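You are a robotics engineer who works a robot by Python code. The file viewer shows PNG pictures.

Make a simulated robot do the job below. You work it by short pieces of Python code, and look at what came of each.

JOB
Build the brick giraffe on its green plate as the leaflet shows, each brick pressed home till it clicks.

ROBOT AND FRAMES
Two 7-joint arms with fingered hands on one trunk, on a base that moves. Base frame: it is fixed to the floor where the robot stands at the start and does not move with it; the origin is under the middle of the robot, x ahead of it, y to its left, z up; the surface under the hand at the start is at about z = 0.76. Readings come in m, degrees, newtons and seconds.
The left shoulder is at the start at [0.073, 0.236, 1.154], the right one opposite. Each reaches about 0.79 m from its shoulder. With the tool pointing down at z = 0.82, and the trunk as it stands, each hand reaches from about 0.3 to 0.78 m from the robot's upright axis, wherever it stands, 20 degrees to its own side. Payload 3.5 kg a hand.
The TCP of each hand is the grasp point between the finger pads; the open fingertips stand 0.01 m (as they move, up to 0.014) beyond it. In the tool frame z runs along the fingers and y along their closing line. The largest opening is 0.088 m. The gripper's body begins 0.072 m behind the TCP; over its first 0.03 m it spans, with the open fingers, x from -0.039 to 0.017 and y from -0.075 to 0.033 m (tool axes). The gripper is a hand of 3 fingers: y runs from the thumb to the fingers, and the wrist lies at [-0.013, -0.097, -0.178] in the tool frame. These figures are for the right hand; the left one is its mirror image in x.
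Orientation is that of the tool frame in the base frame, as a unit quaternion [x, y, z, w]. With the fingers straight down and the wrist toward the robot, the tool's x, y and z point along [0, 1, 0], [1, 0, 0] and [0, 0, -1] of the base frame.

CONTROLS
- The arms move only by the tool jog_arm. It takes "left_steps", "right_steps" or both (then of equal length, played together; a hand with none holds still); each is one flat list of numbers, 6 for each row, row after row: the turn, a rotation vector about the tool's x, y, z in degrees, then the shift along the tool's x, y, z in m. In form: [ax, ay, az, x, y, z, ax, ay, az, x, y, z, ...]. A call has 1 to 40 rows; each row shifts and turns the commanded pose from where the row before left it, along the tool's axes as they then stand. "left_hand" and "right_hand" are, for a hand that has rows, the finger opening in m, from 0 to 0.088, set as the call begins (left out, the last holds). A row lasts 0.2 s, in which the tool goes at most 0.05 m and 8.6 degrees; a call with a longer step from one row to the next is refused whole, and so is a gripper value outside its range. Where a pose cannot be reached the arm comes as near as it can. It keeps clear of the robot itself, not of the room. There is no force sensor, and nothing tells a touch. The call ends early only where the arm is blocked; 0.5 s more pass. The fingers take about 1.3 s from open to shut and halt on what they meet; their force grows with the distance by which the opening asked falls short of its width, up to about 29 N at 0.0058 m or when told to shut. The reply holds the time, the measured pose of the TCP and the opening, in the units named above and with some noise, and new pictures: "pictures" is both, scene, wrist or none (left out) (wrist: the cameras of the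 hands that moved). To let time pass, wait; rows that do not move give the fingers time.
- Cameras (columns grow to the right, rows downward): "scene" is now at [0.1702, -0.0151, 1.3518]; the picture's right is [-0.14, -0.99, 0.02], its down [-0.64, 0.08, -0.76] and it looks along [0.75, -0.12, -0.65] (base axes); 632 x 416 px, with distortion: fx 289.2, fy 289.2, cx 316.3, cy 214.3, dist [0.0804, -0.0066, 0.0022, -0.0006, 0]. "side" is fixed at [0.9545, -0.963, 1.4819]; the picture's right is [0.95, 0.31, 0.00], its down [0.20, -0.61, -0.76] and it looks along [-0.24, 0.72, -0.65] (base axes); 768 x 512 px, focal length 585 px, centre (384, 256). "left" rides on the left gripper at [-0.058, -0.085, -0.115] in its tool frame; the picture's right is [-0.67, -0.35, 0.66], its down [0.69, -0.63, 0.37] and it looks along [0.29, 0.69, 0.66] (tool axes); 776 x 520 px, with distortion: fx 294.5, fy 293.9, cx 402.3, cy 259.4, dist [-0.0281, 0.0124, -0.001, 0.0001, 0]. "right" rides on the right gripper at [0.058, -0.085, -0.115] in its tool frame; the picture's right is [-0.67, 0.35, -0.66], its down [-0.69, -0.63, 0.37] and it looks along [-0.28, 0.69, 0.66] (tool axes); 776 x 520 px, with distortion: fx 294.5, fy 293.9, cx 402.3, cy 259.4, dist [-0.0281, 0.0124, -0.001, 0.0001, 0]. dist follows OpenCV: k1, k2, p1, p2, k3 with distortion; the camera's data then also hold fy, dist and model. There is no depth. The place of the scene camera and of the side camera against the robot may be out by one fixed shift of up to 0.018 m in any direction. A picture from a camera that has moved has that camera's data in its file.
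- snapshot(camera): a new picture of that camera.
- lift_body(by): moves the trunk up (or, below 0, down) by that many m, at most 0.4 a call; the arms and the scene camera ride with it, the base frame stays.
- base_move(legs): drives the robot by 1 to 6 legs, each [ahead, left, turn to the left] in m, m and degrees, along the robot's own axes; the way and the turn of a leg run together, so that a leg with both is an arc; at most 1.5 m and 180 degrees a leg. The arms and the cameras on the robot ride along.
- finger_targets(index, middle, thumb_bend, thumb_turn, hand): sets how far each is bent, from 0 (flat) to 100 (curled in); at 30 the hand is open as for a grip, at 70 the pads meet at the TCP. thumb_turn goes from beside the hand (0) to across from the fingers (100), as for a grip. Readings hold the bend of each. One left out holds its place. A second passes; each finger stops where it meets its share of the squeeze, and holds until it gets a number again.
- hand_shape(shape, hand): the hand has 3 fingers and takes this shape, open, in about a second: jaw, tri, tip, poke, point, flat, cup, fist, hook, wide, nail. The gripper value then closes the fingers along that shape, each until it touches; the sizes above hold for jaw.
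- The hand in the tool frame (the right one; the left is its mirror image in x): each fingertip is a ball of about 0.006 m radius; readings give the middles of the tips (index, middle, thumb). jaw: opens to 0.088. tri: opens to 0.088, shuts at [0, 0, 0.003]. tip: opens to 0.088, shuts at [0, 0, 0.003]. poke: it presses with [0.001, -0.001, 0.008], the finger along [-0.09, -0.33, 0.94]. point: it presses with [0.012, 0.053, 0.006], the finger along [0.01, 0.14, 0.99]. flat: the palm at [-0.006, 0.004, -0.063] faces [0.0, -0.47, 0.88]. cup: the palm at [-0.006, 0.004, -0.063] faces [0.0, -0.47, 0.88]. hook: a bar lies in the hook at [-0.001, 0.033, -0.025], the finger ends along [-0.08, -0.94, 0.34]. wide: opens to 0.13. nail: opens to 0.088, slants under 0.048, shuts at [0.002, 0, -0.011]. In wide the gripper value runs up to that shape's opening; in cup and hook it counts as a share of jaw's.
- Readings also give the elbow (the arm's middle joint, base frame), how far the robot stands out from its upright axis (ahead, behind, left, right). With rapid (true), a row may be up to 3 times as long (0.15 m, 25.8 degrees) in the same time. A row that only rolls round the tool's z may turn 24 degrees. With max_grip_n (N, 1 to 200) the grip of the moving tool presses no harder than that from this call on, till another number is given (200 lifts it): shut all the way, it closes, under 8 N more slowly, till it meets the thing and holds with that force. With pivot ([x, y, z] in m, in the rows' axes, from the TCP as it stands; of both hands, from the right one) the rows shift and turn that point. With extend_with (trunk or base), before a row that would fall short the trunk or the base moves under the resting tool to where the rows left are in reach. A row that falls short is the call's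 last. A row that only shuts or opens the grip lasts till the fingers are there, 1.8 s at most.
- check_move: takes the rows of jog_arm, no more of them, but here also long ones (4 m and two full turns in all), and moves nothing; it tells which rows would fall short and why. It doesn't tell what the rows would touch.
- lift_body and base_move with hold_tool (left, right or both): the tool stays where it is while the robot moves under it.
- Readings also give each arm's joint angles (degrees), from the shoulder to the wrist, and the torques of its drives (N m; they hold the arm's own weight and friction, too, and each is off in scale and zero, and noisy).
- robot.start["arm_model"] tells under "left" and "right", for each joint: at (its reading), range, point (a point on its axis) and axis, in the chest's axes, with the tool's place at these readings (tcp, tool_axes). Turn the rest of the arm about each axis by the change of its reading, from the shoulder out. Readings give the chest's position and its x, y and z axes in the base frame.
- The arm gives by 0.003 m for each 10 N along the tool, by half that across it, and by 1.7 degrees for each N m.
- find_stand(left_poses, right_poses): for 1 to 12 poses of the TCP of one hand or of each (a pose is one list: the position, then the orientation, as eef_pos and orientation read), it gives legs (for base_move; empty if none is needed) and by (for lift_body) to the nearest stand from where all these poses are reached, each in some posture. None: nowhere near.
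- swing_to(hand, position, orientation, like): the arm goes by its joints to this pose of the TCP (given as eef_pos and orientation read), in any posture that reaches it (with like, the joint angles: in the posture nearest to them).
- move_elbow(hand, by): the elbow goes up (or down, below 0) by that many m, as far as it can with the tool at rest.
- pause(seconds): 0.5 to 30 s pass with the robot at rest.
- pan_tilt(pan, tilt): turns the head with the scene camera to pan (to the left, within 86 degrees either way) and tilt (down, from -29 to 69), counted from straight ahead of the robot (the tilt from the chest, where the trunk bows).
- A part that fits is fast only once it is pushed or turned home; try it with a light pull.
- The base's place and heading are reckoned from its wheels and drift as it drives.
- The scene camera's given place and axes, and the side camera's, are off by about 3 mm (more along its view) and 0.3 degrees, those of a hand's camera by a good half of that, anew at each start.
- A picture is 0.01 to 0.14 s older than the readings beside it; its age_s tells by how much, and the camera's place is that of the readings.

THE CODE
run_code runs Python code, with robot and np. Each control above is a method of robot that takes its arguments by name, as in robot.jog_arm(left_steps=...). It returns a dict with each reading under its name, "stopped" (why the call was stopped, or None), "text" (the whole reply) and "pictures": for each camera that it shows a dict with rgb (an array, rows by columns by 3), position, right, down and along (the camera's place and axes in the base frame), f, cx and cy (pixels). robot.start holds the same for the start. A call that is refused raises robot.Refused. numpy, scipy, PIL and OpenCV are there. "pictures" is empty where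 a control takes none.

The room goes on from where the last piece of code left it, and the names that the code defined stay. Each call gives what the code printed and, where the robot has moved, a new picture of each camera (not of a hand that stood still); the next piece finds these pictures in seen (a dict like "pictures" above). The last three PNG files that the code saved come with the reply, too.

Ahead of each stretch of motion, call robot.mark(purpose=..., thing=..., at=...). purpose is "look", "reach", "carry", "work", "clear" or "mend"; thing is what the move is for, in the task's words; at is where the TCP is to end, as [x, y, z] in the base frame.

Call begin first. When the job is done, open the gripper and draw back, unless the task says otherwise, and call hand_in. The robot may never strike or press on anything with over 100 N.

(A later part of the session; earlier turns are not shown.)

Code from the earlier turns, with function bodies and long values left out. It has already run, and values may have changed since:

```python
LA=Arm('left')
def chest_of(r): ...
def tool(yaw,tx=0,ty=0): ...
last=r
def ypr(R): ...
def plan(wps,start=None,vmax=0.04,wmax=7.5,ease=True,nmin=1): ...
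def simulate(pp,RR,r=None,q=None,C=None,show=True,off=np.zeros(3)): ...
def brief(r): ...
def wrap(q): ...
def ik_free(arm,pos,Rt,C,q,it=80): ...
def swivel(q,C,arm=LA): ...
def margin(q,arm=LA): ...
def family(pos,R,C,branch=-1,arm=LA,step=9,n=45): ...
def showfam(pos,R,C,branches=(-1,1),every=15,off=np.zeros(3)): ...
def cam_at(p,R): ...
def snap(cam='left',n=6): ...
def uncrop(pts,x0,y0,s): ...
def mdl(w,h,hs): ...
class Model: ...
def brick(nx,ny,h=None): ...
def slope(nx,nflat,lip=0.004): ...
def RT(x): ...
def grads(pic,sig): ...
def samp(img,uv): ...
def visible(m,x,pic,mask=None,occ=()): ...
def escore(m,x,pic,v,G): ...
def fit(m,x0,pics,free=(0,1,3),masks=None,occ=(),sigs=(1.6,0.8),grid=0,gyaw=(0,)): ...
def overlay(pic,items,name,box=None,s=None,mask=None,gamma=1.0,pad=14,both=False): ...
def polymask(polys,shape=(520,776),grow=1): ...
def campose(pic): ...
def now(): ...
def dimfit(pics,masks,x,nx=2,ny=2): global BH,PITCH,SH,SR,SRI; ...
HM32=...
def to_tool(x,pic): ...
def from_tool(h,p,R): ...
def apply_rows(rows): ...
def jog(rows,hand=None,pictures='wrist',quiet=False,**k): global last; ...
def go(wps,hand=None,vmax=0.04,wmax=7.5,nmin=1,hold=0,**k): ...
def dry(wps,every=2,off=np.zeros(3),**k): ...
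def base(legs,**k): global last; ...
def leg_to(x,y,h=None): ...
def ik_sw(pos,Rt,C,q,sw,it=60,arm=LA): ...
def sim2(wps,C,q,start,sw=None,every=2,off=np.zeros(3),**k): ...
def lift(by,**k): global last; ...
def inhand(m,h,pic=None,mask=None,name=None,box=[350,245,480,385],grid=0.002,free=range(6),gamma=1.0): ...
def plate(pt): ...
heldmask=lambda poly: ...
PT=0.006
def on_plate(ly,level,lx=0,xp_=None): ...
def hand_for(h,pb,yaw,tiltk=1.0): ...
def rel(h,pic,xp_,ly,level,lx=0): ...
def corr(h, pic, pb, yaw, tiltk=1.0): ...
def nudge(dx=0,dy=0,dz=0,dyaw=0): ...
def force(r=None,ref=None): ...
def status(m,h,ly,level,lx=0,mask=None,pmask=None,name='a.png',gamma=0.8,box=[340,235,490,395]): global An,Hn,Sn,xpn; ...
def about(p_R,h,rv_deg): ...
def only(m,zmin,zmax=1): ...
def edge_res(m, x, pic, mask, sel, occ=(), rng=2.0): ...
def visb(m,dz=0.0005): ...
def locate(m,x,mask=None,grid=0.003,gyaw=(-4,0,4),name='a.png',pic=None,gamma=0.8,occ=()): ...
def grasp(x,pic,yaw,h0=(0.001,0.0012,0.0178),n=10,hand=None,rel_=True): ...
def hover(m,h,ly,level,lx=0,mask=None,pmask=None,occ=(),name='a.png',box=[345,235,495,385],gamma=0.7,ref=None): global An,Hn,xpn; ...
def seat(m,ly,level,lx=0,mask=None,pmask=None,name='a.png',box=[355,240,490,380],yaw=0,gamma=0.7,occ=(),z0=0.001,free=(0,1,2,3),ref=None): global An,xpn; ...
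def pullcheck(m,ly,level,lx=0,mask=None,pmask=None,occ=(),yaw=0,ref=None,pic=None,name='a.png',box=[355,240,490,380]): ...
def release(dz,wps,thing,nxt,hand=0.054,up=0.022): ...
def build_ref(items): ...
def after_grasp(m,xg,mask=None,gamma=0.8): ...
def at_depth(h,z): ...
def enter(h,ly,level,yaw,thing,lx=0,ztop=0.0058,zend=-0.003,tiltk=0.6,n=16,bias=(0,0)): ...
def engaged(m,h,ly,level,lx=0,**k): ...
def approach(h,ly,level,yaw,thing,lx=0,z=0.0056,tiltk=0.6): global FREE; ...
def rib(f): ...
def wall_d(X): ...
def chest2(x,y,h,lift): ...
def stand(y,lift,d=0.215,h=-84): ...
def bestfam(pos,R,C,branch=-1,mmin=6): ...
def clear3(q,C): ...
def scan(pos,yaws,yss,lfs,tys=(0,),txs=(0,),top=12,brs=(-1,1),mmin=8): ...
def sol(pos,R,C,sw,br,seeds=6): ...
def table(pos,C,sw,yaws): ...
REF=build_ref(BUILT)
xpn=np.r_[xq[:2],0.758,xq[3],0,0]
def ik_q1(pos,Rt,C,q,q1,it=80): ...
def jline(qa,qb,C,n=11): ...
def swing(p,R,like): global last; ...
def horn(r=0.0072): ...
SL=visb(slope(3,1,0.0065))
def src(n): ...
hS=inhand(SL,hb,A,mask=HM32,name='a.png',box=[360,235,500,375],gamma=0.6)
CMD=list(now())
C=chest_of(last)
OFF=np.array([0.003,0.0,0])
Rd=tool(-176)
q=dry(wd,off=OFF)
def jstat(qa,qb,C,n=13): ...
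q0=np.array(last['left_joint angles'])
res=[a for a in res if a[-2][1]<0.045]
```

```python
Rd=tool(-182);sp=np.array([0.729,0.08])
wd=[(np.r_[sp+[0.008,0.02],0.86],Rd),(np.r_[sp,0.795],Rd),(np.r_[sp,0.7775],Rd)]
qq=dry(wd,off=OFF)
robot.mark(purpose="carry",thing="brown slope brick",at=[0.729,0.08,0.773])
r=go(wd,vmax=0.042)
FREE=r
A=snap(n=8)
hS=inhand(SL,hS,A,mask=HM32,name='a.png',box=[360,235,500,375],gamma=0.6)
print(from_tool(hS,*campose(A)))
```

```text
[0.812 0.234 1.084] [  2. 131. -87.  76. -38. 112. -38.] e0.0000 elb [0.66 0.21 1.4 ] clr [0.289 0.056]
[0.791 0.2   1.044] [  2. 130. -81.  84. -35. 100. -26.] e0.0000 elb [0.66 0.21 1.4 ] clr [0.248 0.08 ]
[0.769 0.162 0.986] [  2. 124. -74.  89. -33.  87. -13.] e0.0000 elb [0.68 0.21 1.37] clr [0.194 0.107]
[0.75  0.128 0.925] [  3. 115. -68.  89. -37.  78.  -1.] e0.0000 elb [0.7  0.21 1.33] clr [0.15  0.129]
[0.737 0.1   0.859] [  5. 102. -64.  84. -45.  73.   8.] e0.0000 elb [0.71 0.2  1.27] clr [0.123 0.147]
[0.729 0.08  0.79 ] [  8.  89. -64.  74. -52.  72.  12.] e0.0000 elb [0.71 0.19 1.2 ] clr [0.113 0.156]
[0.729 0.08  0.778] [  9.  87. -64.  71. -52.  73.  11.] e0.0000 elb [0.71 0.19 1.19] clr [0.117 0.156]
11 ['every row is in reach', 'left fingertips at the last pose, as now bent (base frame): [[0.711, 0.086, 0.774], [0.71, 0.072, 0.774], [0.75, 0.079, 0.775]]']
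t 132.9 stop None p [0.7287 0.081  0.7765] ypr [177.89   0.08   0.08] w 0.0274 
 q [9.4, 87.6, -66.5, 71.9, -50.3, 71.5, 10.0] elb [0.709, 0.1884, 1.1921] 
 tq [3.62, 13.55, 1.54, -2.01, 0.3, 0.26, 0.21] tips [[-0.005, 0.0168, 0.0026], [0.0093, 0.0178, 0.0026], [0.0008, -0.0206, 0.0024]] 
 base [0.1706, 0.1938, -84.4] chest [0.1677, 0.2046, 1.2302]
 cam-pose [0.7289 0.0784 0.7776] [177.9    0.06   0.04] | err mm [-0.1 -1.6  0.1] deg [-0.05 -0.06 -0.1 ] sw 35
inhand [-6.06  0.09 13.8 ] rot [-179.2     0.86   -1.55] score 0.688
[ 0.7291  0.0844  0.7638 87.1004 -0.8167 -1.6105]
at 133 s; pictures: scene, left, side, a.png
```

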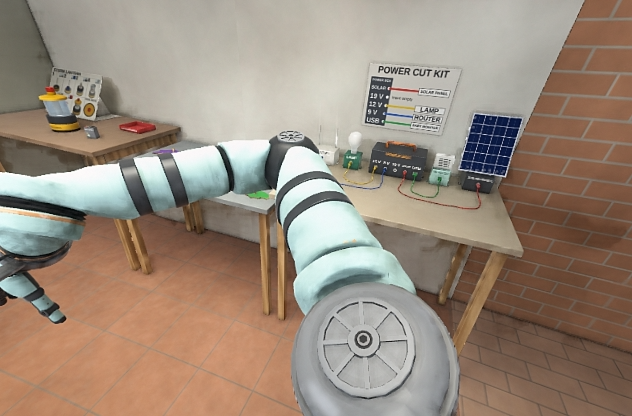

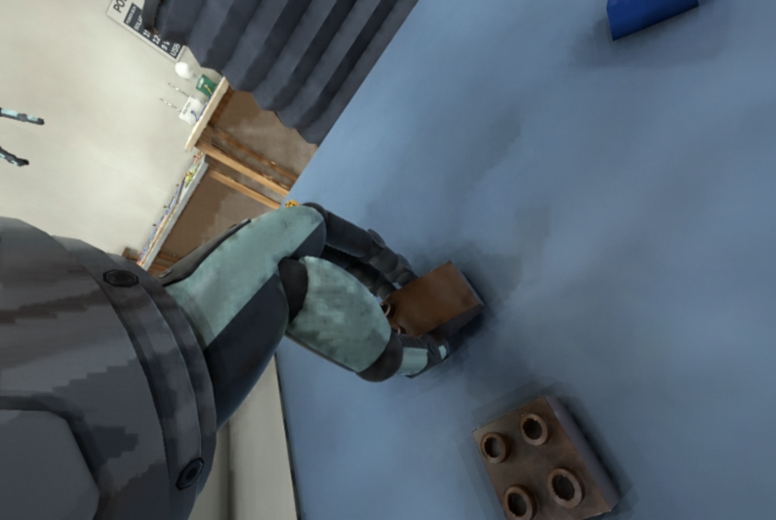

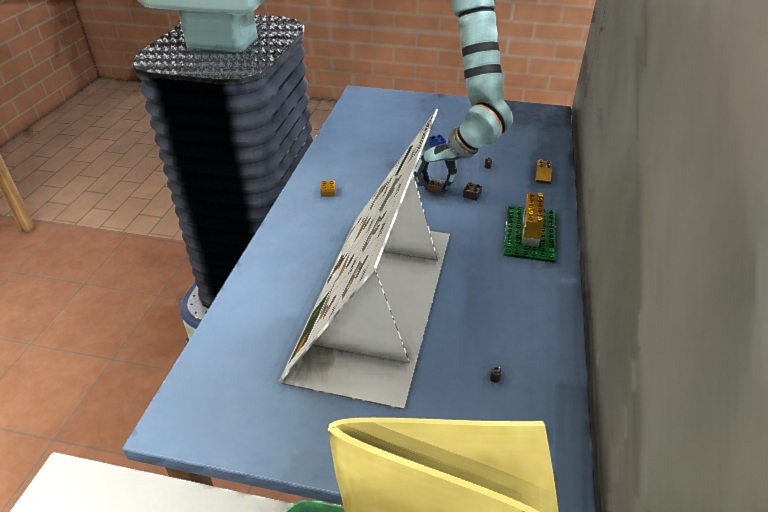

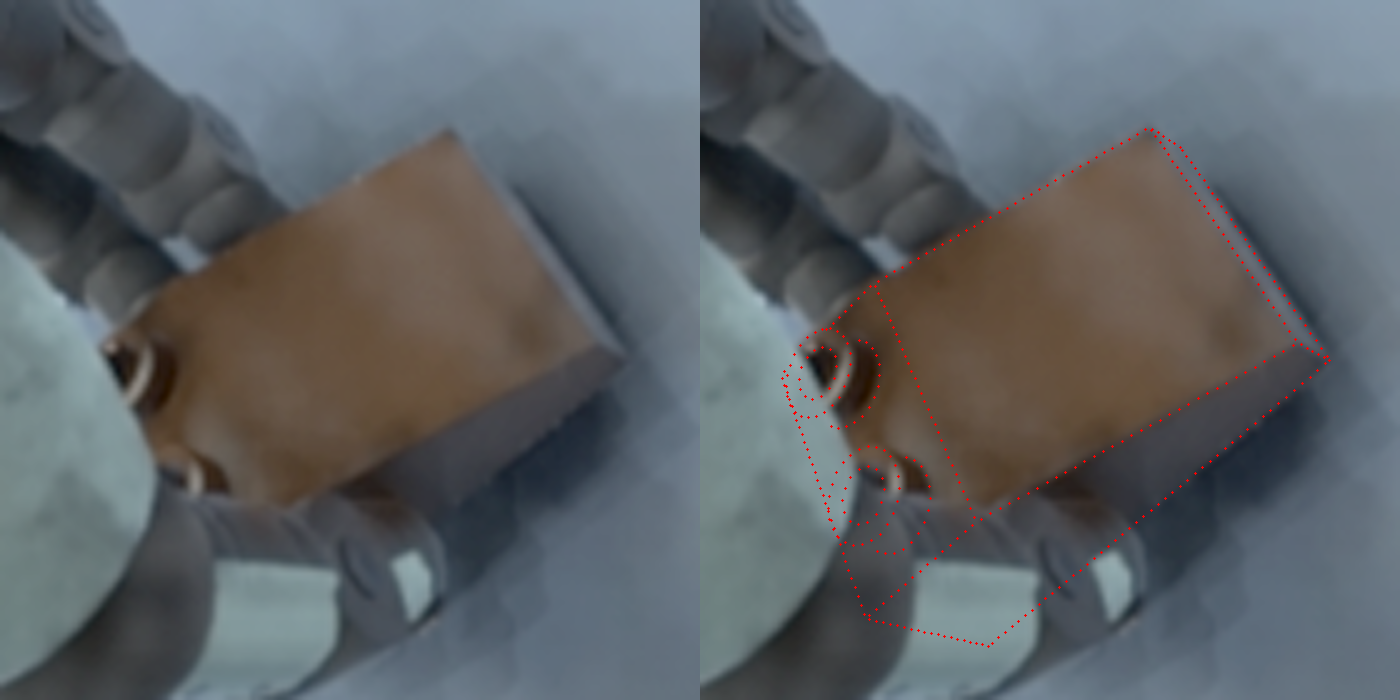

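```python
robot.mark(purpose="carry",thing="brown slope brick",at=[0.729,0.08,0.772])
r=go([(CMD[0]-[0,0,0.0058],CMD[1])],vmax=0.01,quiet=True)
print('force',np.round(force(ref=FREE),1))
xS=from_tool(hS,*now());xS[2]=0.758;xS[4:]=0;print(xS)
wl=[(np.r_[sp,0.805],Rd),(np.r_[sp+[0.008,0.012],0.875],tool(-150))]
robot.mark(purpose="clear",thing="brown slope brick",at=list(wl[-1][0]))
rows,pp,RR=plan(wl,start=tuple(CMD),vmax=0.035)
r=jog(np.vstack([np.zeros((2,6)),rows]),hand=0.054)
qa=np.array(last['left_joint angles']);C=chest_of(last)
for yb,sw in ((-14,45),(-14,52),(-22,45)):
    qb,e=ik_sw(np.r_[sp+[0.01,0.005],0.85],tool(yb),C,np.array([-46,98,-12,122,36,-67,157.]),sw)
    print(yb,sw,np.round(qb),e,np.round(jstat(qa,qb,C),3),np.round(np.min([clear3(qa+(qb-qa)*t,C) for t in np.linspace(0,1,9)],0),3))
```

```text
cam-pose [0.7293 0.0797 0.771 ] [177.87   0.09  -0.  ] | err mm [ 0.3 -0.3 -0.7] deg [-0.   -0.09 -0.13] sw 35
force [-0.1  1.8  3.6]
[ 0.7294  0.0858  0.758  87.0748  0.      0.    ]
t 136.9 stop None p [0.7371 0.0905 0.8748] ypr [-150.      0.45   -0.13] w 0.0539 
 q [-3.9, 109.5, -65.0, 90.4, -10.5, 59.2, 15.7] elb [0.7027, 0.2044, 1.3049] 
 tq [3.21, 12.98, 1.06, -2.57, 0.12, 0.31, 0.19] tips [[-0.005, 0.0325, 0.003], [0.0099, 0.0327, 0.0034], [0.0001, -0.034, 0.002]] 
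 base [0.1706, 0.1938, -84.4] chest [0.1678, 0.2047, 1.2302]
 cam-pose [0.7372 0.0913 0.8755] [-150.05    0.43   -0.08] | err mm [ 0.2 -0.7  0.5] deg [ 0.28 -0.33 -0.05] sw 18
-14 45 [-54.  92.  -2. 123.  33. -67. 150.] 1.8154294045181012e-07 [0.809 0.041 0.067] [0.137 0.079 0.152]
-14 52 [-54.  86.   2. 123.  34. -69. 144.] 6.8559129755105805e-06 [0.803 0.047 0.08 ] [0.134 0.069 0.152]
-22 45 [-59.  89.   2. 122.  26. -61. 142.] 3.8840907003741916e-06 [0.806 0.044 0.071] [0.141 0.079 0.152]
at 137 s; pictures: scene, left, side
```

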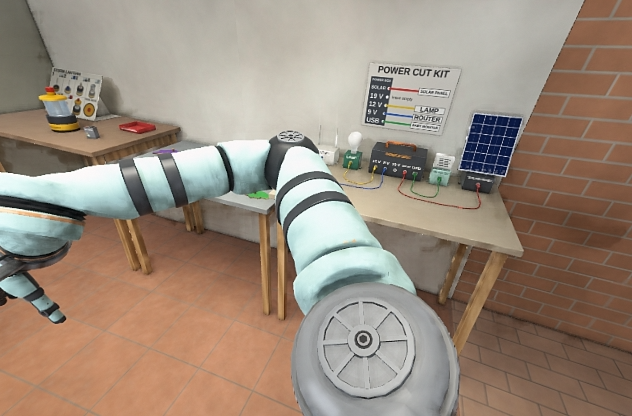

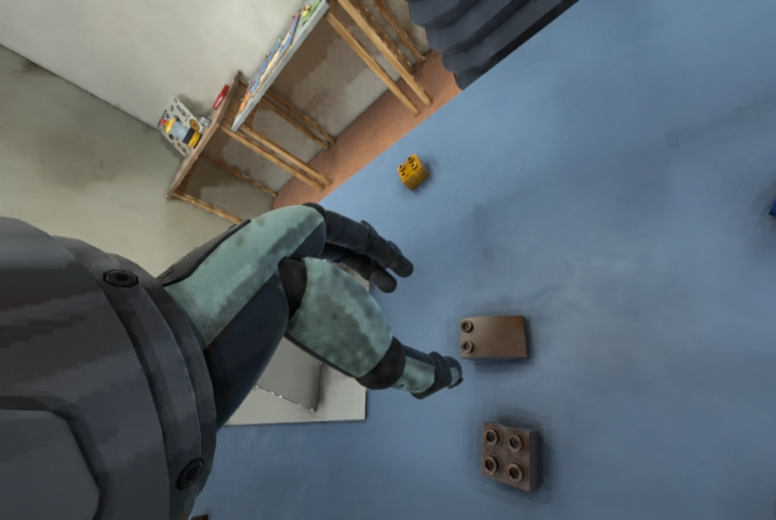

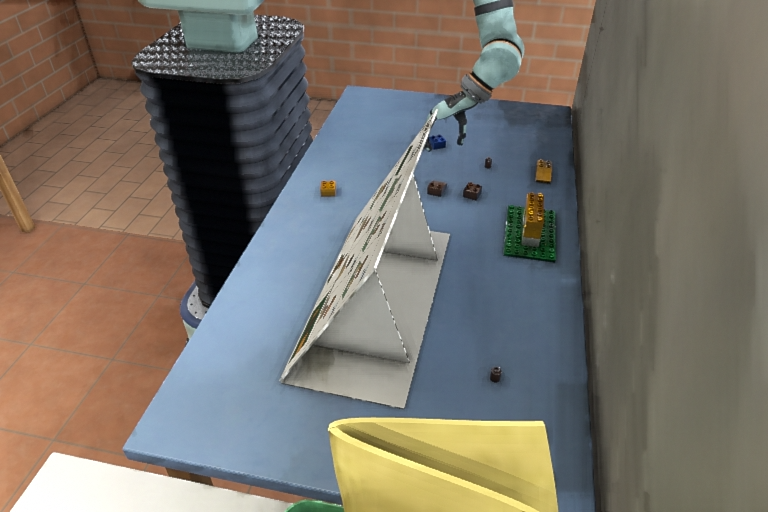

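```python
xS1,xS2,A=locate(SL,xS,name='a.png')
def tipmin(qa,qb,C):
    z=[]
    for t in np.linspace(0,1,21):
        p,R,_,_=LA.fk(qa+(qb-qa)*t,C);z.append(min((p+R@np.array(v))[2] for v in last['left_fingertips'])-0.006)
    return min(z)
for pb,yb,sw in (([0.739,0.075,0.86],-6,45),([0.739,0.07,0.855],-6,46),([0.745,0.07,0.86],-10,43),([0.739,0.07,0.86],-3,48)):
    qb,e=ik_sw(np.array(pb),tool(yb),C,np.array([-46,98,-12,122,36,-67,157.]),sw)
    print(pb,yb,sw,np.round(qb),'%.4f'%e,np.round(jstat(qa,qb,C),3),'%.3f'%tipmin(qa,qb,C),np.round(np.min([clear3(qa+(qb-qa)*t,C) for t in np.linspace(0,1,9)],0),3))
```

```text
z fixed [ 0.7286  0.0843  0.758  87.6672] 0.676
z free  [ 0.7285  0.0841  0.7575 87.6449] 0.695
[0.739, 0.075, 0.86] -6 45 [-49.  96.  -5. 124.  43. -73. 158.] 0.0000 [0.82  0.04  0.062] 0.803 [0.126 0.071 0.152]
[0.739, 0.07, 0.855] -6 46 [-44.  96.  -9. 123.  44. -74. 158.] 0.0000 [0.819 0.036 0.061] 0.802 [0.123 0.07  0.152]
[0.745, 0.07, 0.86] -10 43 [-51.  98.  -4. 123.  40. -69. 155.] 0.0000 [0.822 0.038 0.058] 0.805 [0.127 0.073 0.152]
[0.739, 0.07, 0.86] -3 48 [-45.  95.  -7. 124.  47. -76. 159.] 0.0000 [0.82  0.04  0.065] 0.804 [0.12  0.066 0.152]
at 137 s; pictures: a.png
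```

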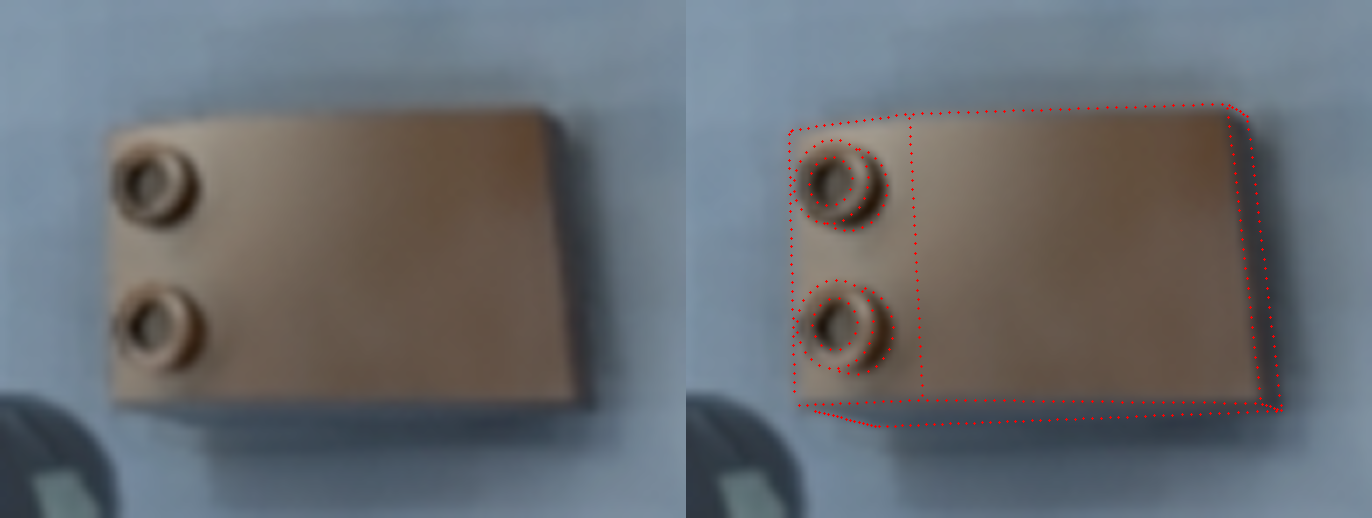

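```python
pb=np.array([0.739,0.07,0.855]);qb,e=ik_sw(pb,tool(-6),C,np.array([-46,98,-12,122,36,-67,157.]),47)
robot.mark(purpose="reach",thing="brown slope brick",at=list(map(float,pb)))
r=swing(pb,tool(-6),qb)
xS3,xS4,A=locate(SL,xS1,name='a.png')
dry([(np.array([0.728,0.08,0.80]),tool(-2.4)),(np.array([0.728,0.08,0.772]),tool(-2.4))],off=OFF,every=1)
```

```text
t 139.5 stop None p [0.7384 0.0697 0.8551] ypr [-6.16  0.25  0.07] w 0.0539 
 q [-48.2, 94.0, -3.8, 123.7, 43.8, -74.2, 156.1] elb [0.7025, 0.2666, 1.2569] 
 tq [1.2, 5.96, 2.39, -0.21, -0.11, -0.1, 0.22] tips [[-0.005, 0.0325, 0.003], [0.0099, 0.0327, 0.0034], [0.0006, -0.0339, 0.0026]] 
 base [0.1706, 0.1938, -84.4] chest [0.1689, 0.2037, 1.2281]
 err mm [ 1.  -0.5  1.3] sw 48
z fixed [ 0.7349  0.0872  0.758  87.7494] 0.630
z free  [ 0.7353  0.0874  0.757  87.8585] 0.651
[0.739 0.07  0.855] [-46.  93.  -5. 123.  44. -75. 156.] e0.0000 elb [0.7  0.27 1.25] clr [0.083 0.229]
[0.734 0.074 0.84 ] [-41.  89. -10. 123.  43. -78. 156.] e0.0000 elb [0.7  0.28 1.23] clr [0.084 0.233]
[0.729 0.079 0.812] [-35.  82. -16. 120.  40. -81. 155.] e0.0000 elb [0.7  0.29 1.19] clr [0.081 0.238]
[0.728 0.08  0.782] [-31.  76. -20. 115.  37. -81. 154.] e0.0000 elb [0.69 0.29 1.16] clr [0.075 0.239]
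[0.728 0.08  0.772] [-29.  74. -22. 113.  36. -81. 153.] e0.0000 elb [0.69 0.29 1.15] clr [0.074 0.239]
4 ['every row is in reach', 'left fingertips at the last pose, as now bent (base frame): [[0.761, 0.074, 0.769], [0.761, 0.089, 0.769], [0.694, 0.081, 0.769]]']
at 140 s; pictures: scene, left, side, a.png
```

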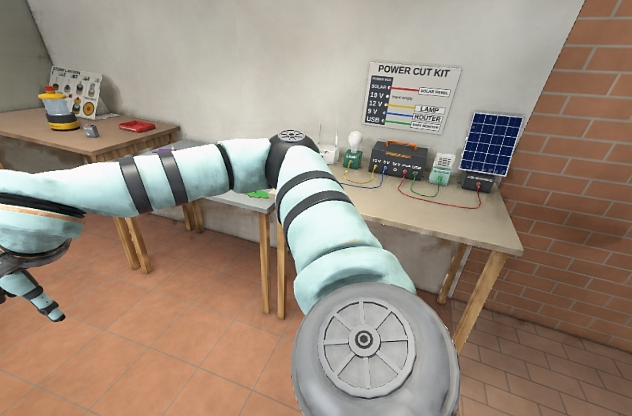

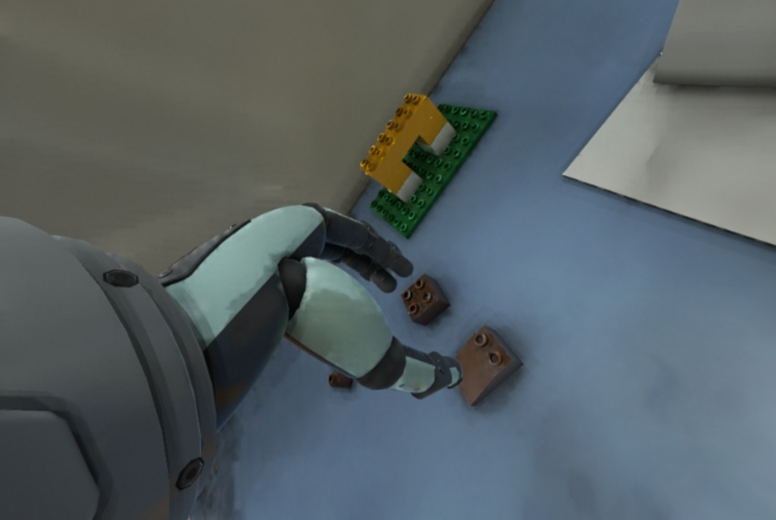

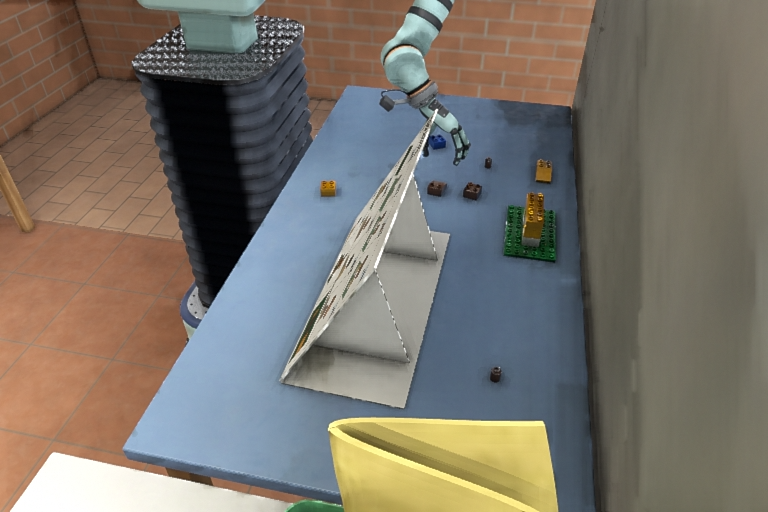

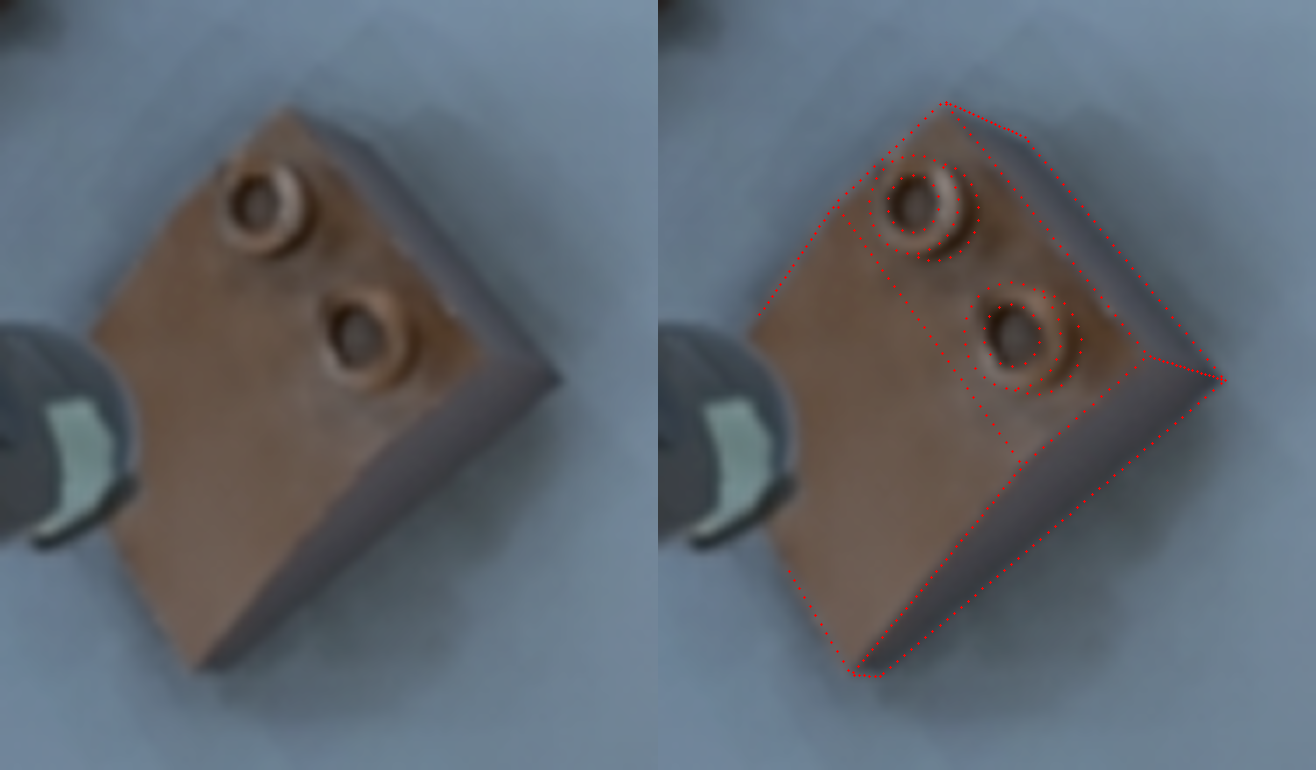

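```python
yaw=xS3[3]-90;R=tool(yaw);pt=xS3[:3]-R@np.array([0.0035,0.0012,0.0128])
robot.mark(purpose="reach",thing="brown slope brick",at=list(map(float,pt)))
r=go([(pt+[0,0,0.035],R),(pt,R)],vmax=0.028,quiet=True)
r=jog(np.zeros((1,6)),hand=0,max_grip_n=12)
ha,hb,Ag=after_grasp(SL,xS3)
```

```text
cam-pose [0.7353 0.0839 0.7713] [-2.21 -0.01 -0.1 ] | err mm [1.8 0.1 0.5] deg [-0.1  -0.01  0.04] sw 61
t 142.8 stop None p [0.734  0.0829 0.7713] ypr [-2.19  0.08  0.08] w 0.0257 
 q [-30.1, 74.4, -21.4, 111.8, 34.8, -78.5, 151.9] elb [0.6859, 0.2977, 1.1553] 
 tq [0.44, 8.53, 2.49, 0.05, -0.24, -0.15, 0.14] tips [[-0.005, 0.0172, 0.0025], [0.0096, 0.0178, 0.0032], [0.0004, -0.0219, 0.0026]] 
 base [0.1706, 0.1938, -84.4] chest [0.168, 0.2041, 1.2318]
 cam-pose [0.7353 0.0838 0.7714] [-2.22 -0.02 -0.1 ] | err mm [1.8 0.  0.6] deg [-0.1  -0.01  0.03] sw 61
z fixed [ 0.7361  0.0875  0.758  87.062 ] 0.663
z free  [ 0.737   0.0879  0.7569 86.9415] 0.686
zfix [ 3.82  0.62 13.42] zfree [ 4.22  1.46 14.47] finger y 0.25
at 143 s; pictures: scene, left, side, a.png
```

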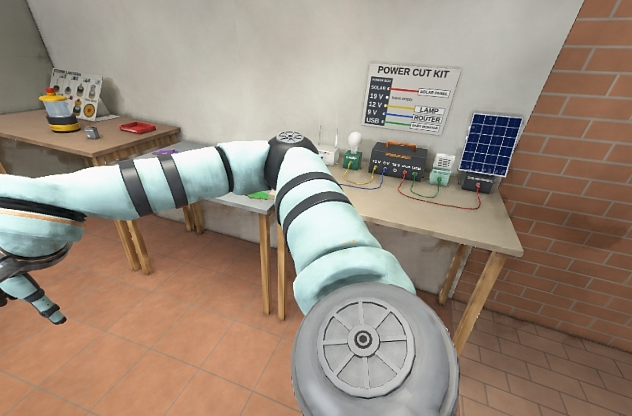

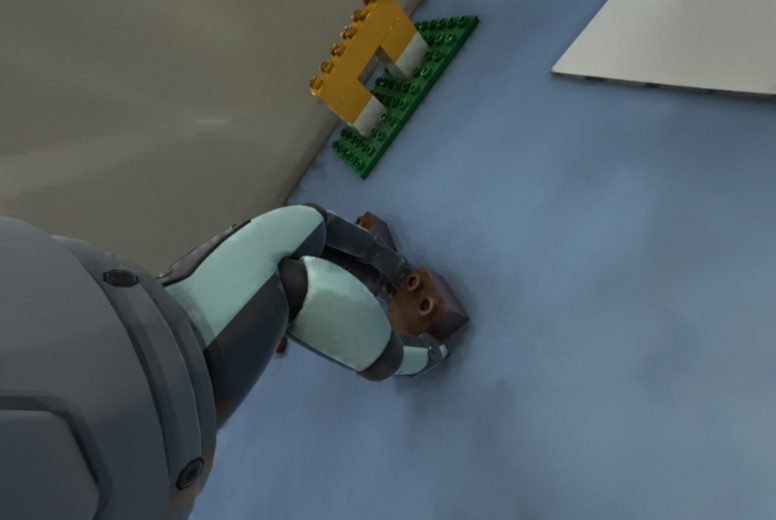

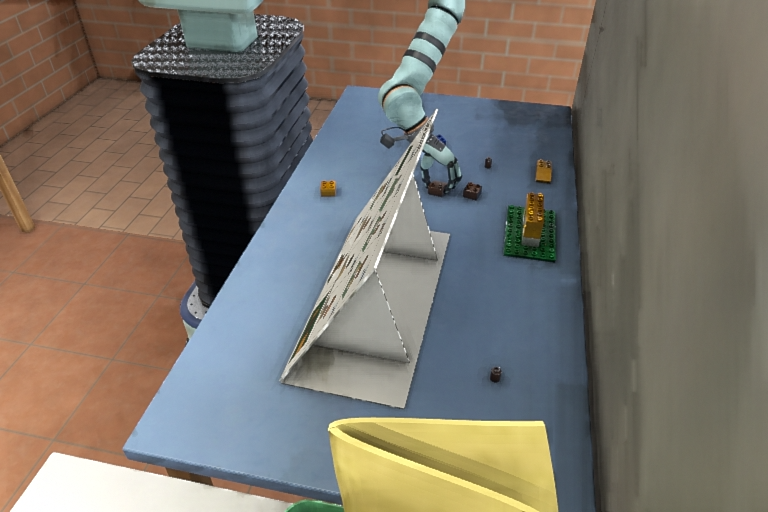

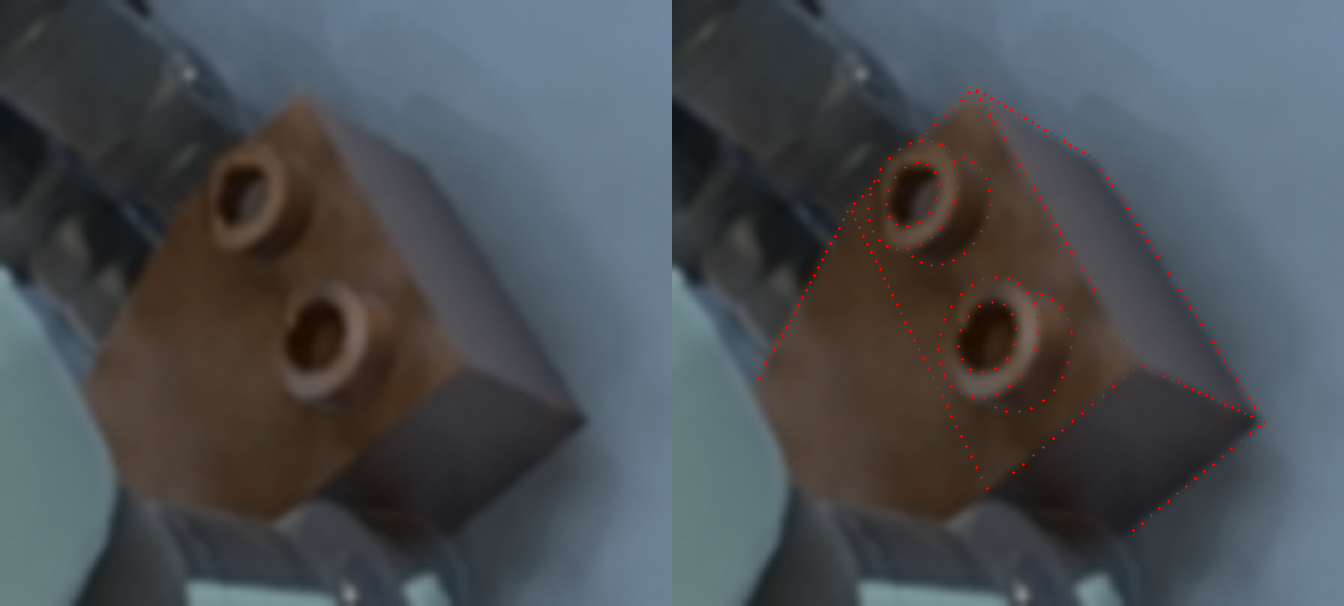

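```python
xq,sc=fit(REF,xpn,Ag,masks=HM32,grid=0.007,gyaw=(-1.5,0,1.5));print(xq,sc,xpn)
overlay(Ag,[(REF,xq)],'a.png',both=True,gamma=0.7)
xpn=xq.copy();xp=xq.copy()
H=at_depth(hb,0.0137);print(H[0])
pb=on_plate(0.008,3,0,xpn);ph,Rh=hand_for(H,pb+[0,0,0.010],xpn[3]+90,0.5);print(pb,ph,ypr(Rh),PT)
wps=[(CMD[0]+[0.003,0,0.035],CMD[1]),(np.array([0.80,0.058,0.85]),tool(0)),(ph+[-0.02,0.004,0.014],Rh),(ph,Rh)]
qq=dry(wps,off=OFF,every=1)
```

```text
[ 0.9495 -0.0057  0.758   6.0923  0.      0.    ] 0.6530664475694753 [ 0.9482 -0.0014  0.758   5.3038  0.      0.    ]
[0.0038 0.0009 0.0137]
[0.9486 0.0023 0.8216] [ 0.9481 -0.0016  0.8453] [ 6.9269 -0.0081 -0.0487] 0.006
[0.734 0.084 0.771] [-30.  74. -22. 111.  35. -79. 152.] e0.0000 elb [0.68 0.3  1.15] clr [0.076 0.233]
[0.734 0.084 0.791] [-32.  78. -19. 115.  37. -80. 153.] e0.0000 elb [0.69 0.3  1.17] clr [0.078 0.232]
[0.747 0.08  0.823] [-37.  85. -14. 118.  43. -78. 154.] e0.0000 elb [0.7  0.29 1.21] clr [0.074 0.22 ]
[0.775 0.068 0.842] [-39.  90. -10. 114.  47. -72. 151.] e0.0000 elb [0.7  0.27 1.24] clr [0.056 0.193]
[0.807 0.055 0.851] [-36.  92. -10. 108.  52. -68. 146.] e0.0000 elb [0.71 0.26 1.24] clr [0.037 0.162]
[0.84  0.039 0.855] [-30.  91. -12. 101.  57. -66. 138.] e0.0000 elb [0.71 0.25 1.23] clr [0.028 0.132]
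[0.872 0.024 0.857] [-22.  89. -15.  92.  61. -66. 130.] e0.0000 elb [0.71 0.24 1.22] clr [0.039 0.101]
[0.906 0.009 0.859] [-14.  85. -17.  83.  64. -67. 122.] e0.0000 elb [0.71 0.23 1.2 ] clr [0.05 0.07]
[0.939 0.    0.854] [ -5.  81. -19.  71.  65. -66. 113.] e0.0000 elb [0.71 0.21 1.17] clr [0.064 0.038]
[ 0.948 -0.002  0.845] [ -3.  78. -20.  66.  64. -64. 109.] e0.0000 elb [0.7  0.21 1.16] clr [0.071 0.029]
9 ['every row is in reach', 'left fingertips at the last pose, as now bent (base frame): [[0.966, -0.005, 0.842], [0.965, 0.01, 0.842], [0.926, -0.004, 0.843]]']
at 143 s; pictures: scene, side, a.png
```

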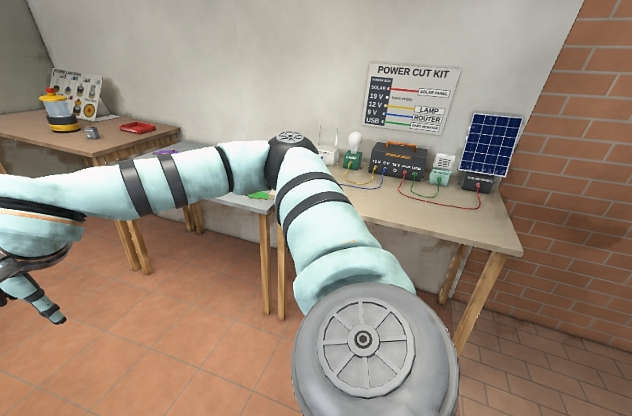

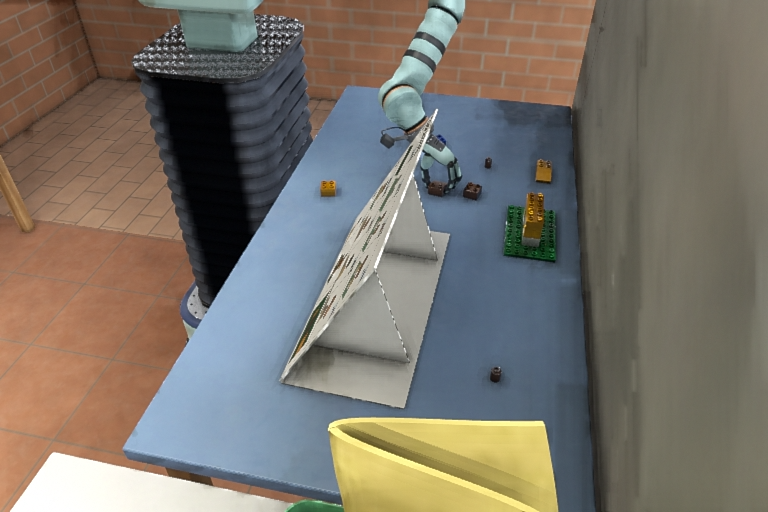

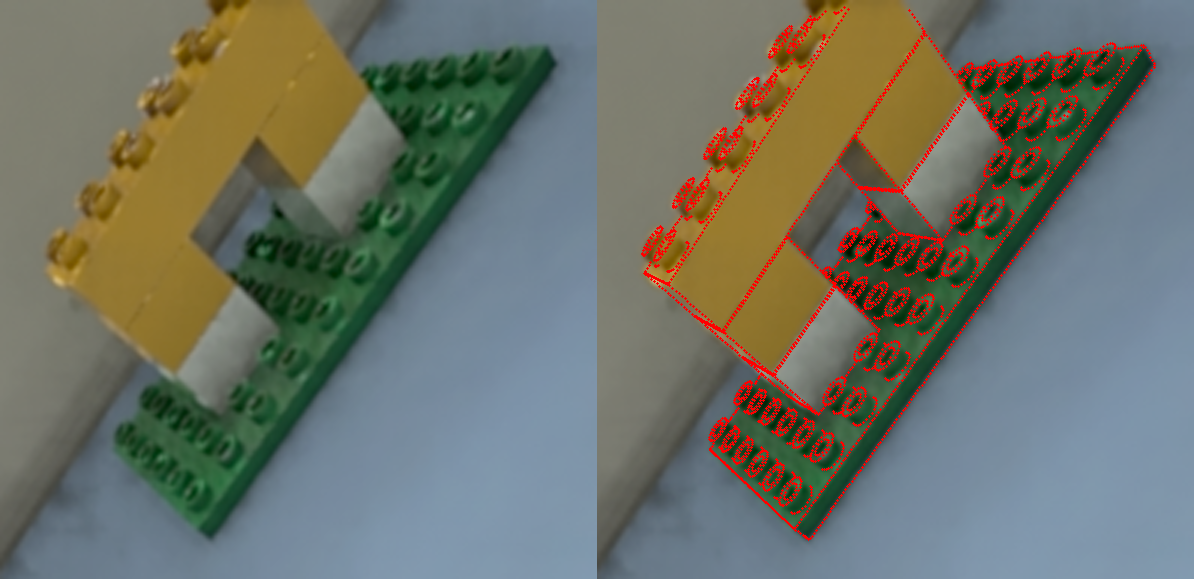

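```python
wps=[(CMD[0]+[0.003,0,0.035],CMD[1]),(np.array([0.85,0.07,0.853]),tool(0)),(ph+[-0.012,0.008,0.012],Rh),(ph,Rh)]
rows,pp,RR=plan(wps,start=tuple(CMD));qq=simulate(pp,RR,show=False);C=chest_of(last)
print(np.round(np.min([clear3(q_,(C[0],C[1]+OFF)) for q_ in qq],0),3))
robot.mark(purpose="carry",thing="brown slope brick",at=list(map(float,ph)))
r=go(wps,vmax=0.04)
h6=hover(SL,H,0.008,3,ref=REF,box=[345,225,505,385])
```

```text
[0.068 0.06  0.029]
t 145.1 stop None p [ 0.9482 -0.0019  0.8463] ypr [7.13 0.31 0.18] w 0.0255 
 q [-4.1, 78.1, -17.3, 67.0, 63.9, -65.6, 108.7] elb [0.7043, 0.2098, 1.1589] 
 tq [4.36, 13.12, 3.27, -1.34, -0.22, 0.01, 0.16] tips [[-0.005, 0.0172, 0.0025], [0.009, 0.0183, 0.0025], [0.0014, -0.0222, 0.0016]] 
 base [0.1706, 0.1938, -84.4] chest [0.1684, 0.2047, 1.2304]
 cam-pose [ 0.949  -0.0006  0.8457] [6.96 0.13 0.1 ] | err mm [0.9 1.  0.4] deg [0.14 0.15 0.03] sw 75
plate [ 0.947  -0.0051  0.7583  5.8371] 0.816
inhand [ 4.34  0.44 14.  ] rot [-0.11 -0.43  0.73] score 0.707
offset mm (plate axes) [2.76 0.61 9.86] yaw/tilt [91.23  0.33  0.86]
depth from grasp: inhand [ 4.19  0.24 13.7 ] offset mm (plate axes) [ 2.56  0.45 10.16] yaw/tilt [91.23  0.33  0.86]
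finger mid + 2.45: 0.23
at 145 s; pictures: scene, left, side, a.png
```

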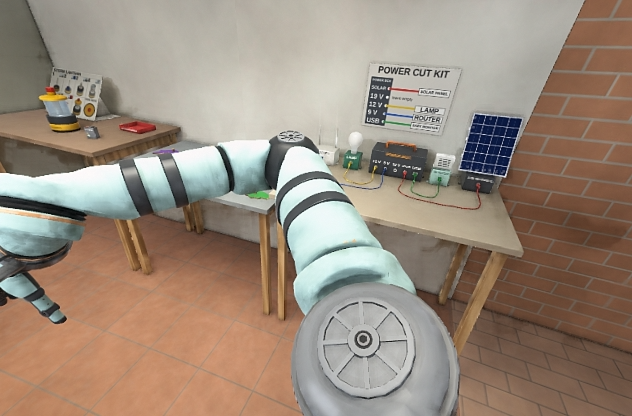

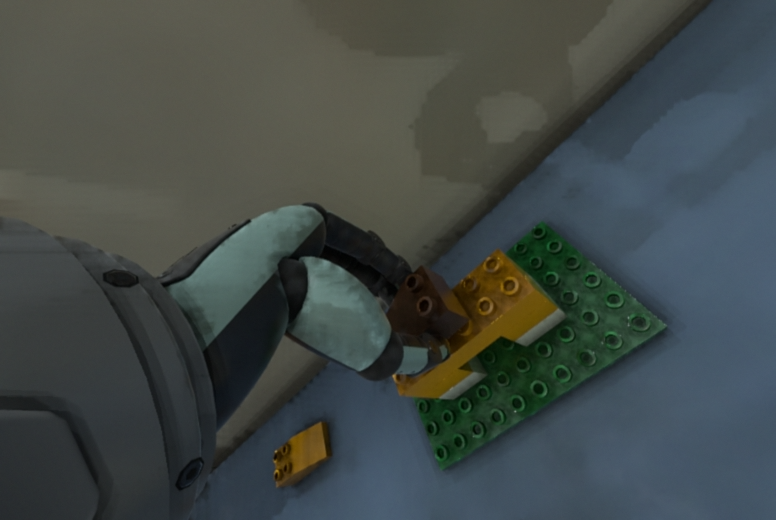

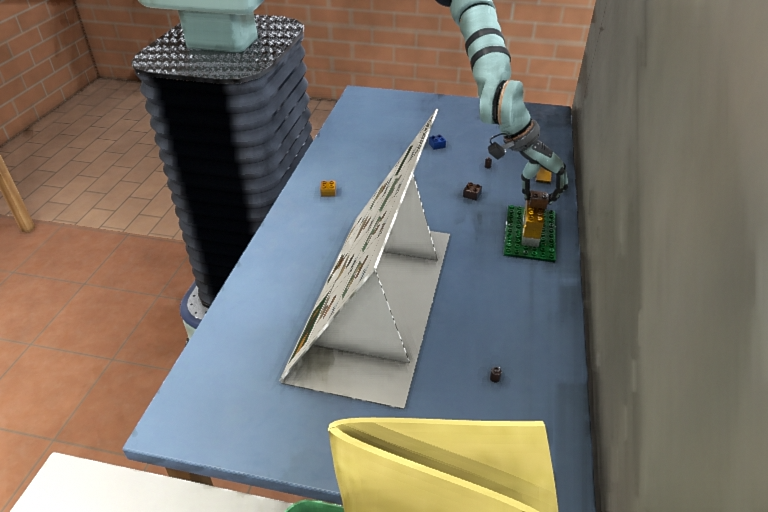

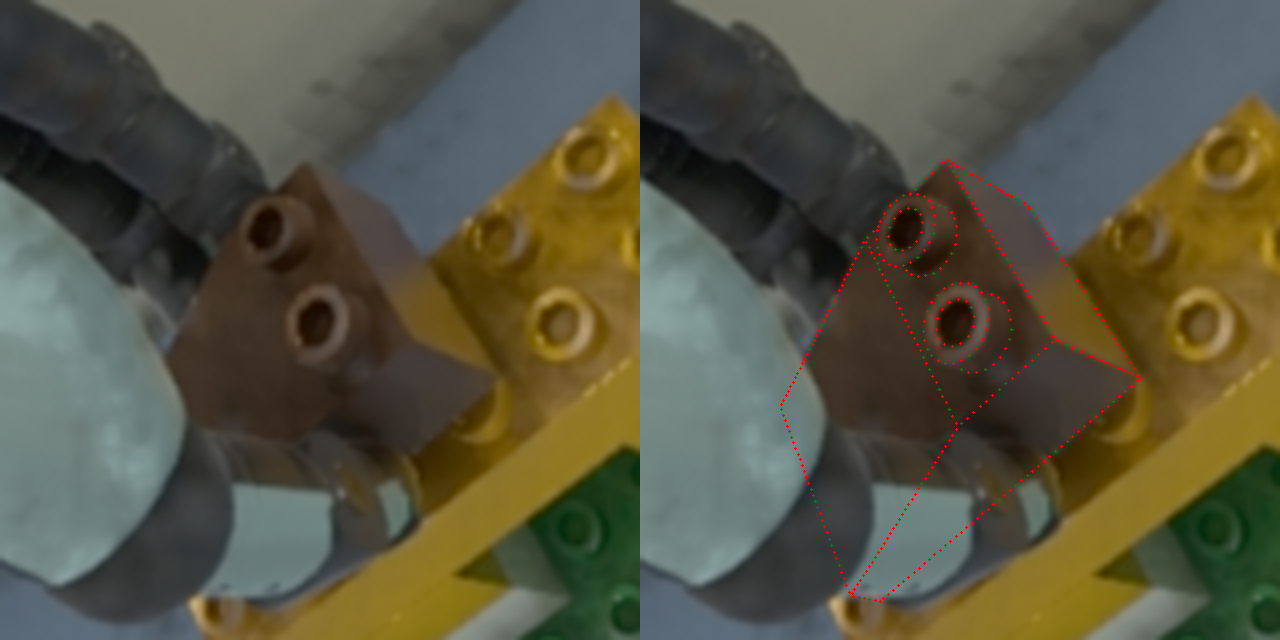

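```python
xp=xpn.copy()
approach(Hn,0.008,3,90,"brown slope brick")
h6=hover(SL,Hn,0.008,3,ref=REF,box=[345,225,505,385])
```

```text
corr mm [-2.7222 -0.767  -4.5781] [ 5.6982 -0.573   0.1085]
t 146.2 stop None p [ 0.9461 -0.0018  0.8398] ypr [ 5.67 -0.75  0.37] w 0.0253 
 q [-4.4, 77.6, -17.7, 67.8, 61.3, -64.7, 109.4] elb [0.7044, 0.2104, 1.1498] 
 tq [4.79, 13.34, 3.4, -1.42, -0.21, -0.01, 0.18] tips [[-0.005, 0.0172, 0.0025], [0.009, 0.0183, 0.0025], [0.0014, -0.0222, 0.0016]] 
 base [0.1706, 0.1938, -84.4] chest [0.1683, 0.2046, 1.2303]
 cam-pose [ 0.9459 -0.0027  0.8408] [ 5.63 -0.91  0.27] | err mm [ 0.5 -0.3  0.1] deg [ 0.19 -0.32 -0.07] sw 75
plate [ 0.9464 -0.0061  0.7582  5.9301] 0.851
inhand [ 4.44  0.31 13.99] rot [ 0.81 -0.9   1.29] score 0.669
offset mm (plate axes) [ 0.38 -0.1   5.08] yaw/tilt [88.87  0.62  0.39]
depth from grasp: inhand [ 4.3   0.12 13.7 ] offset mm (plate axes) [ 0.18 -0.24  5.36] yaw/tilt [88.87  0.62  0.39]
finger mid + 2.45: 0.23
at 146 s; pictures: scene, left, side, a.png
```

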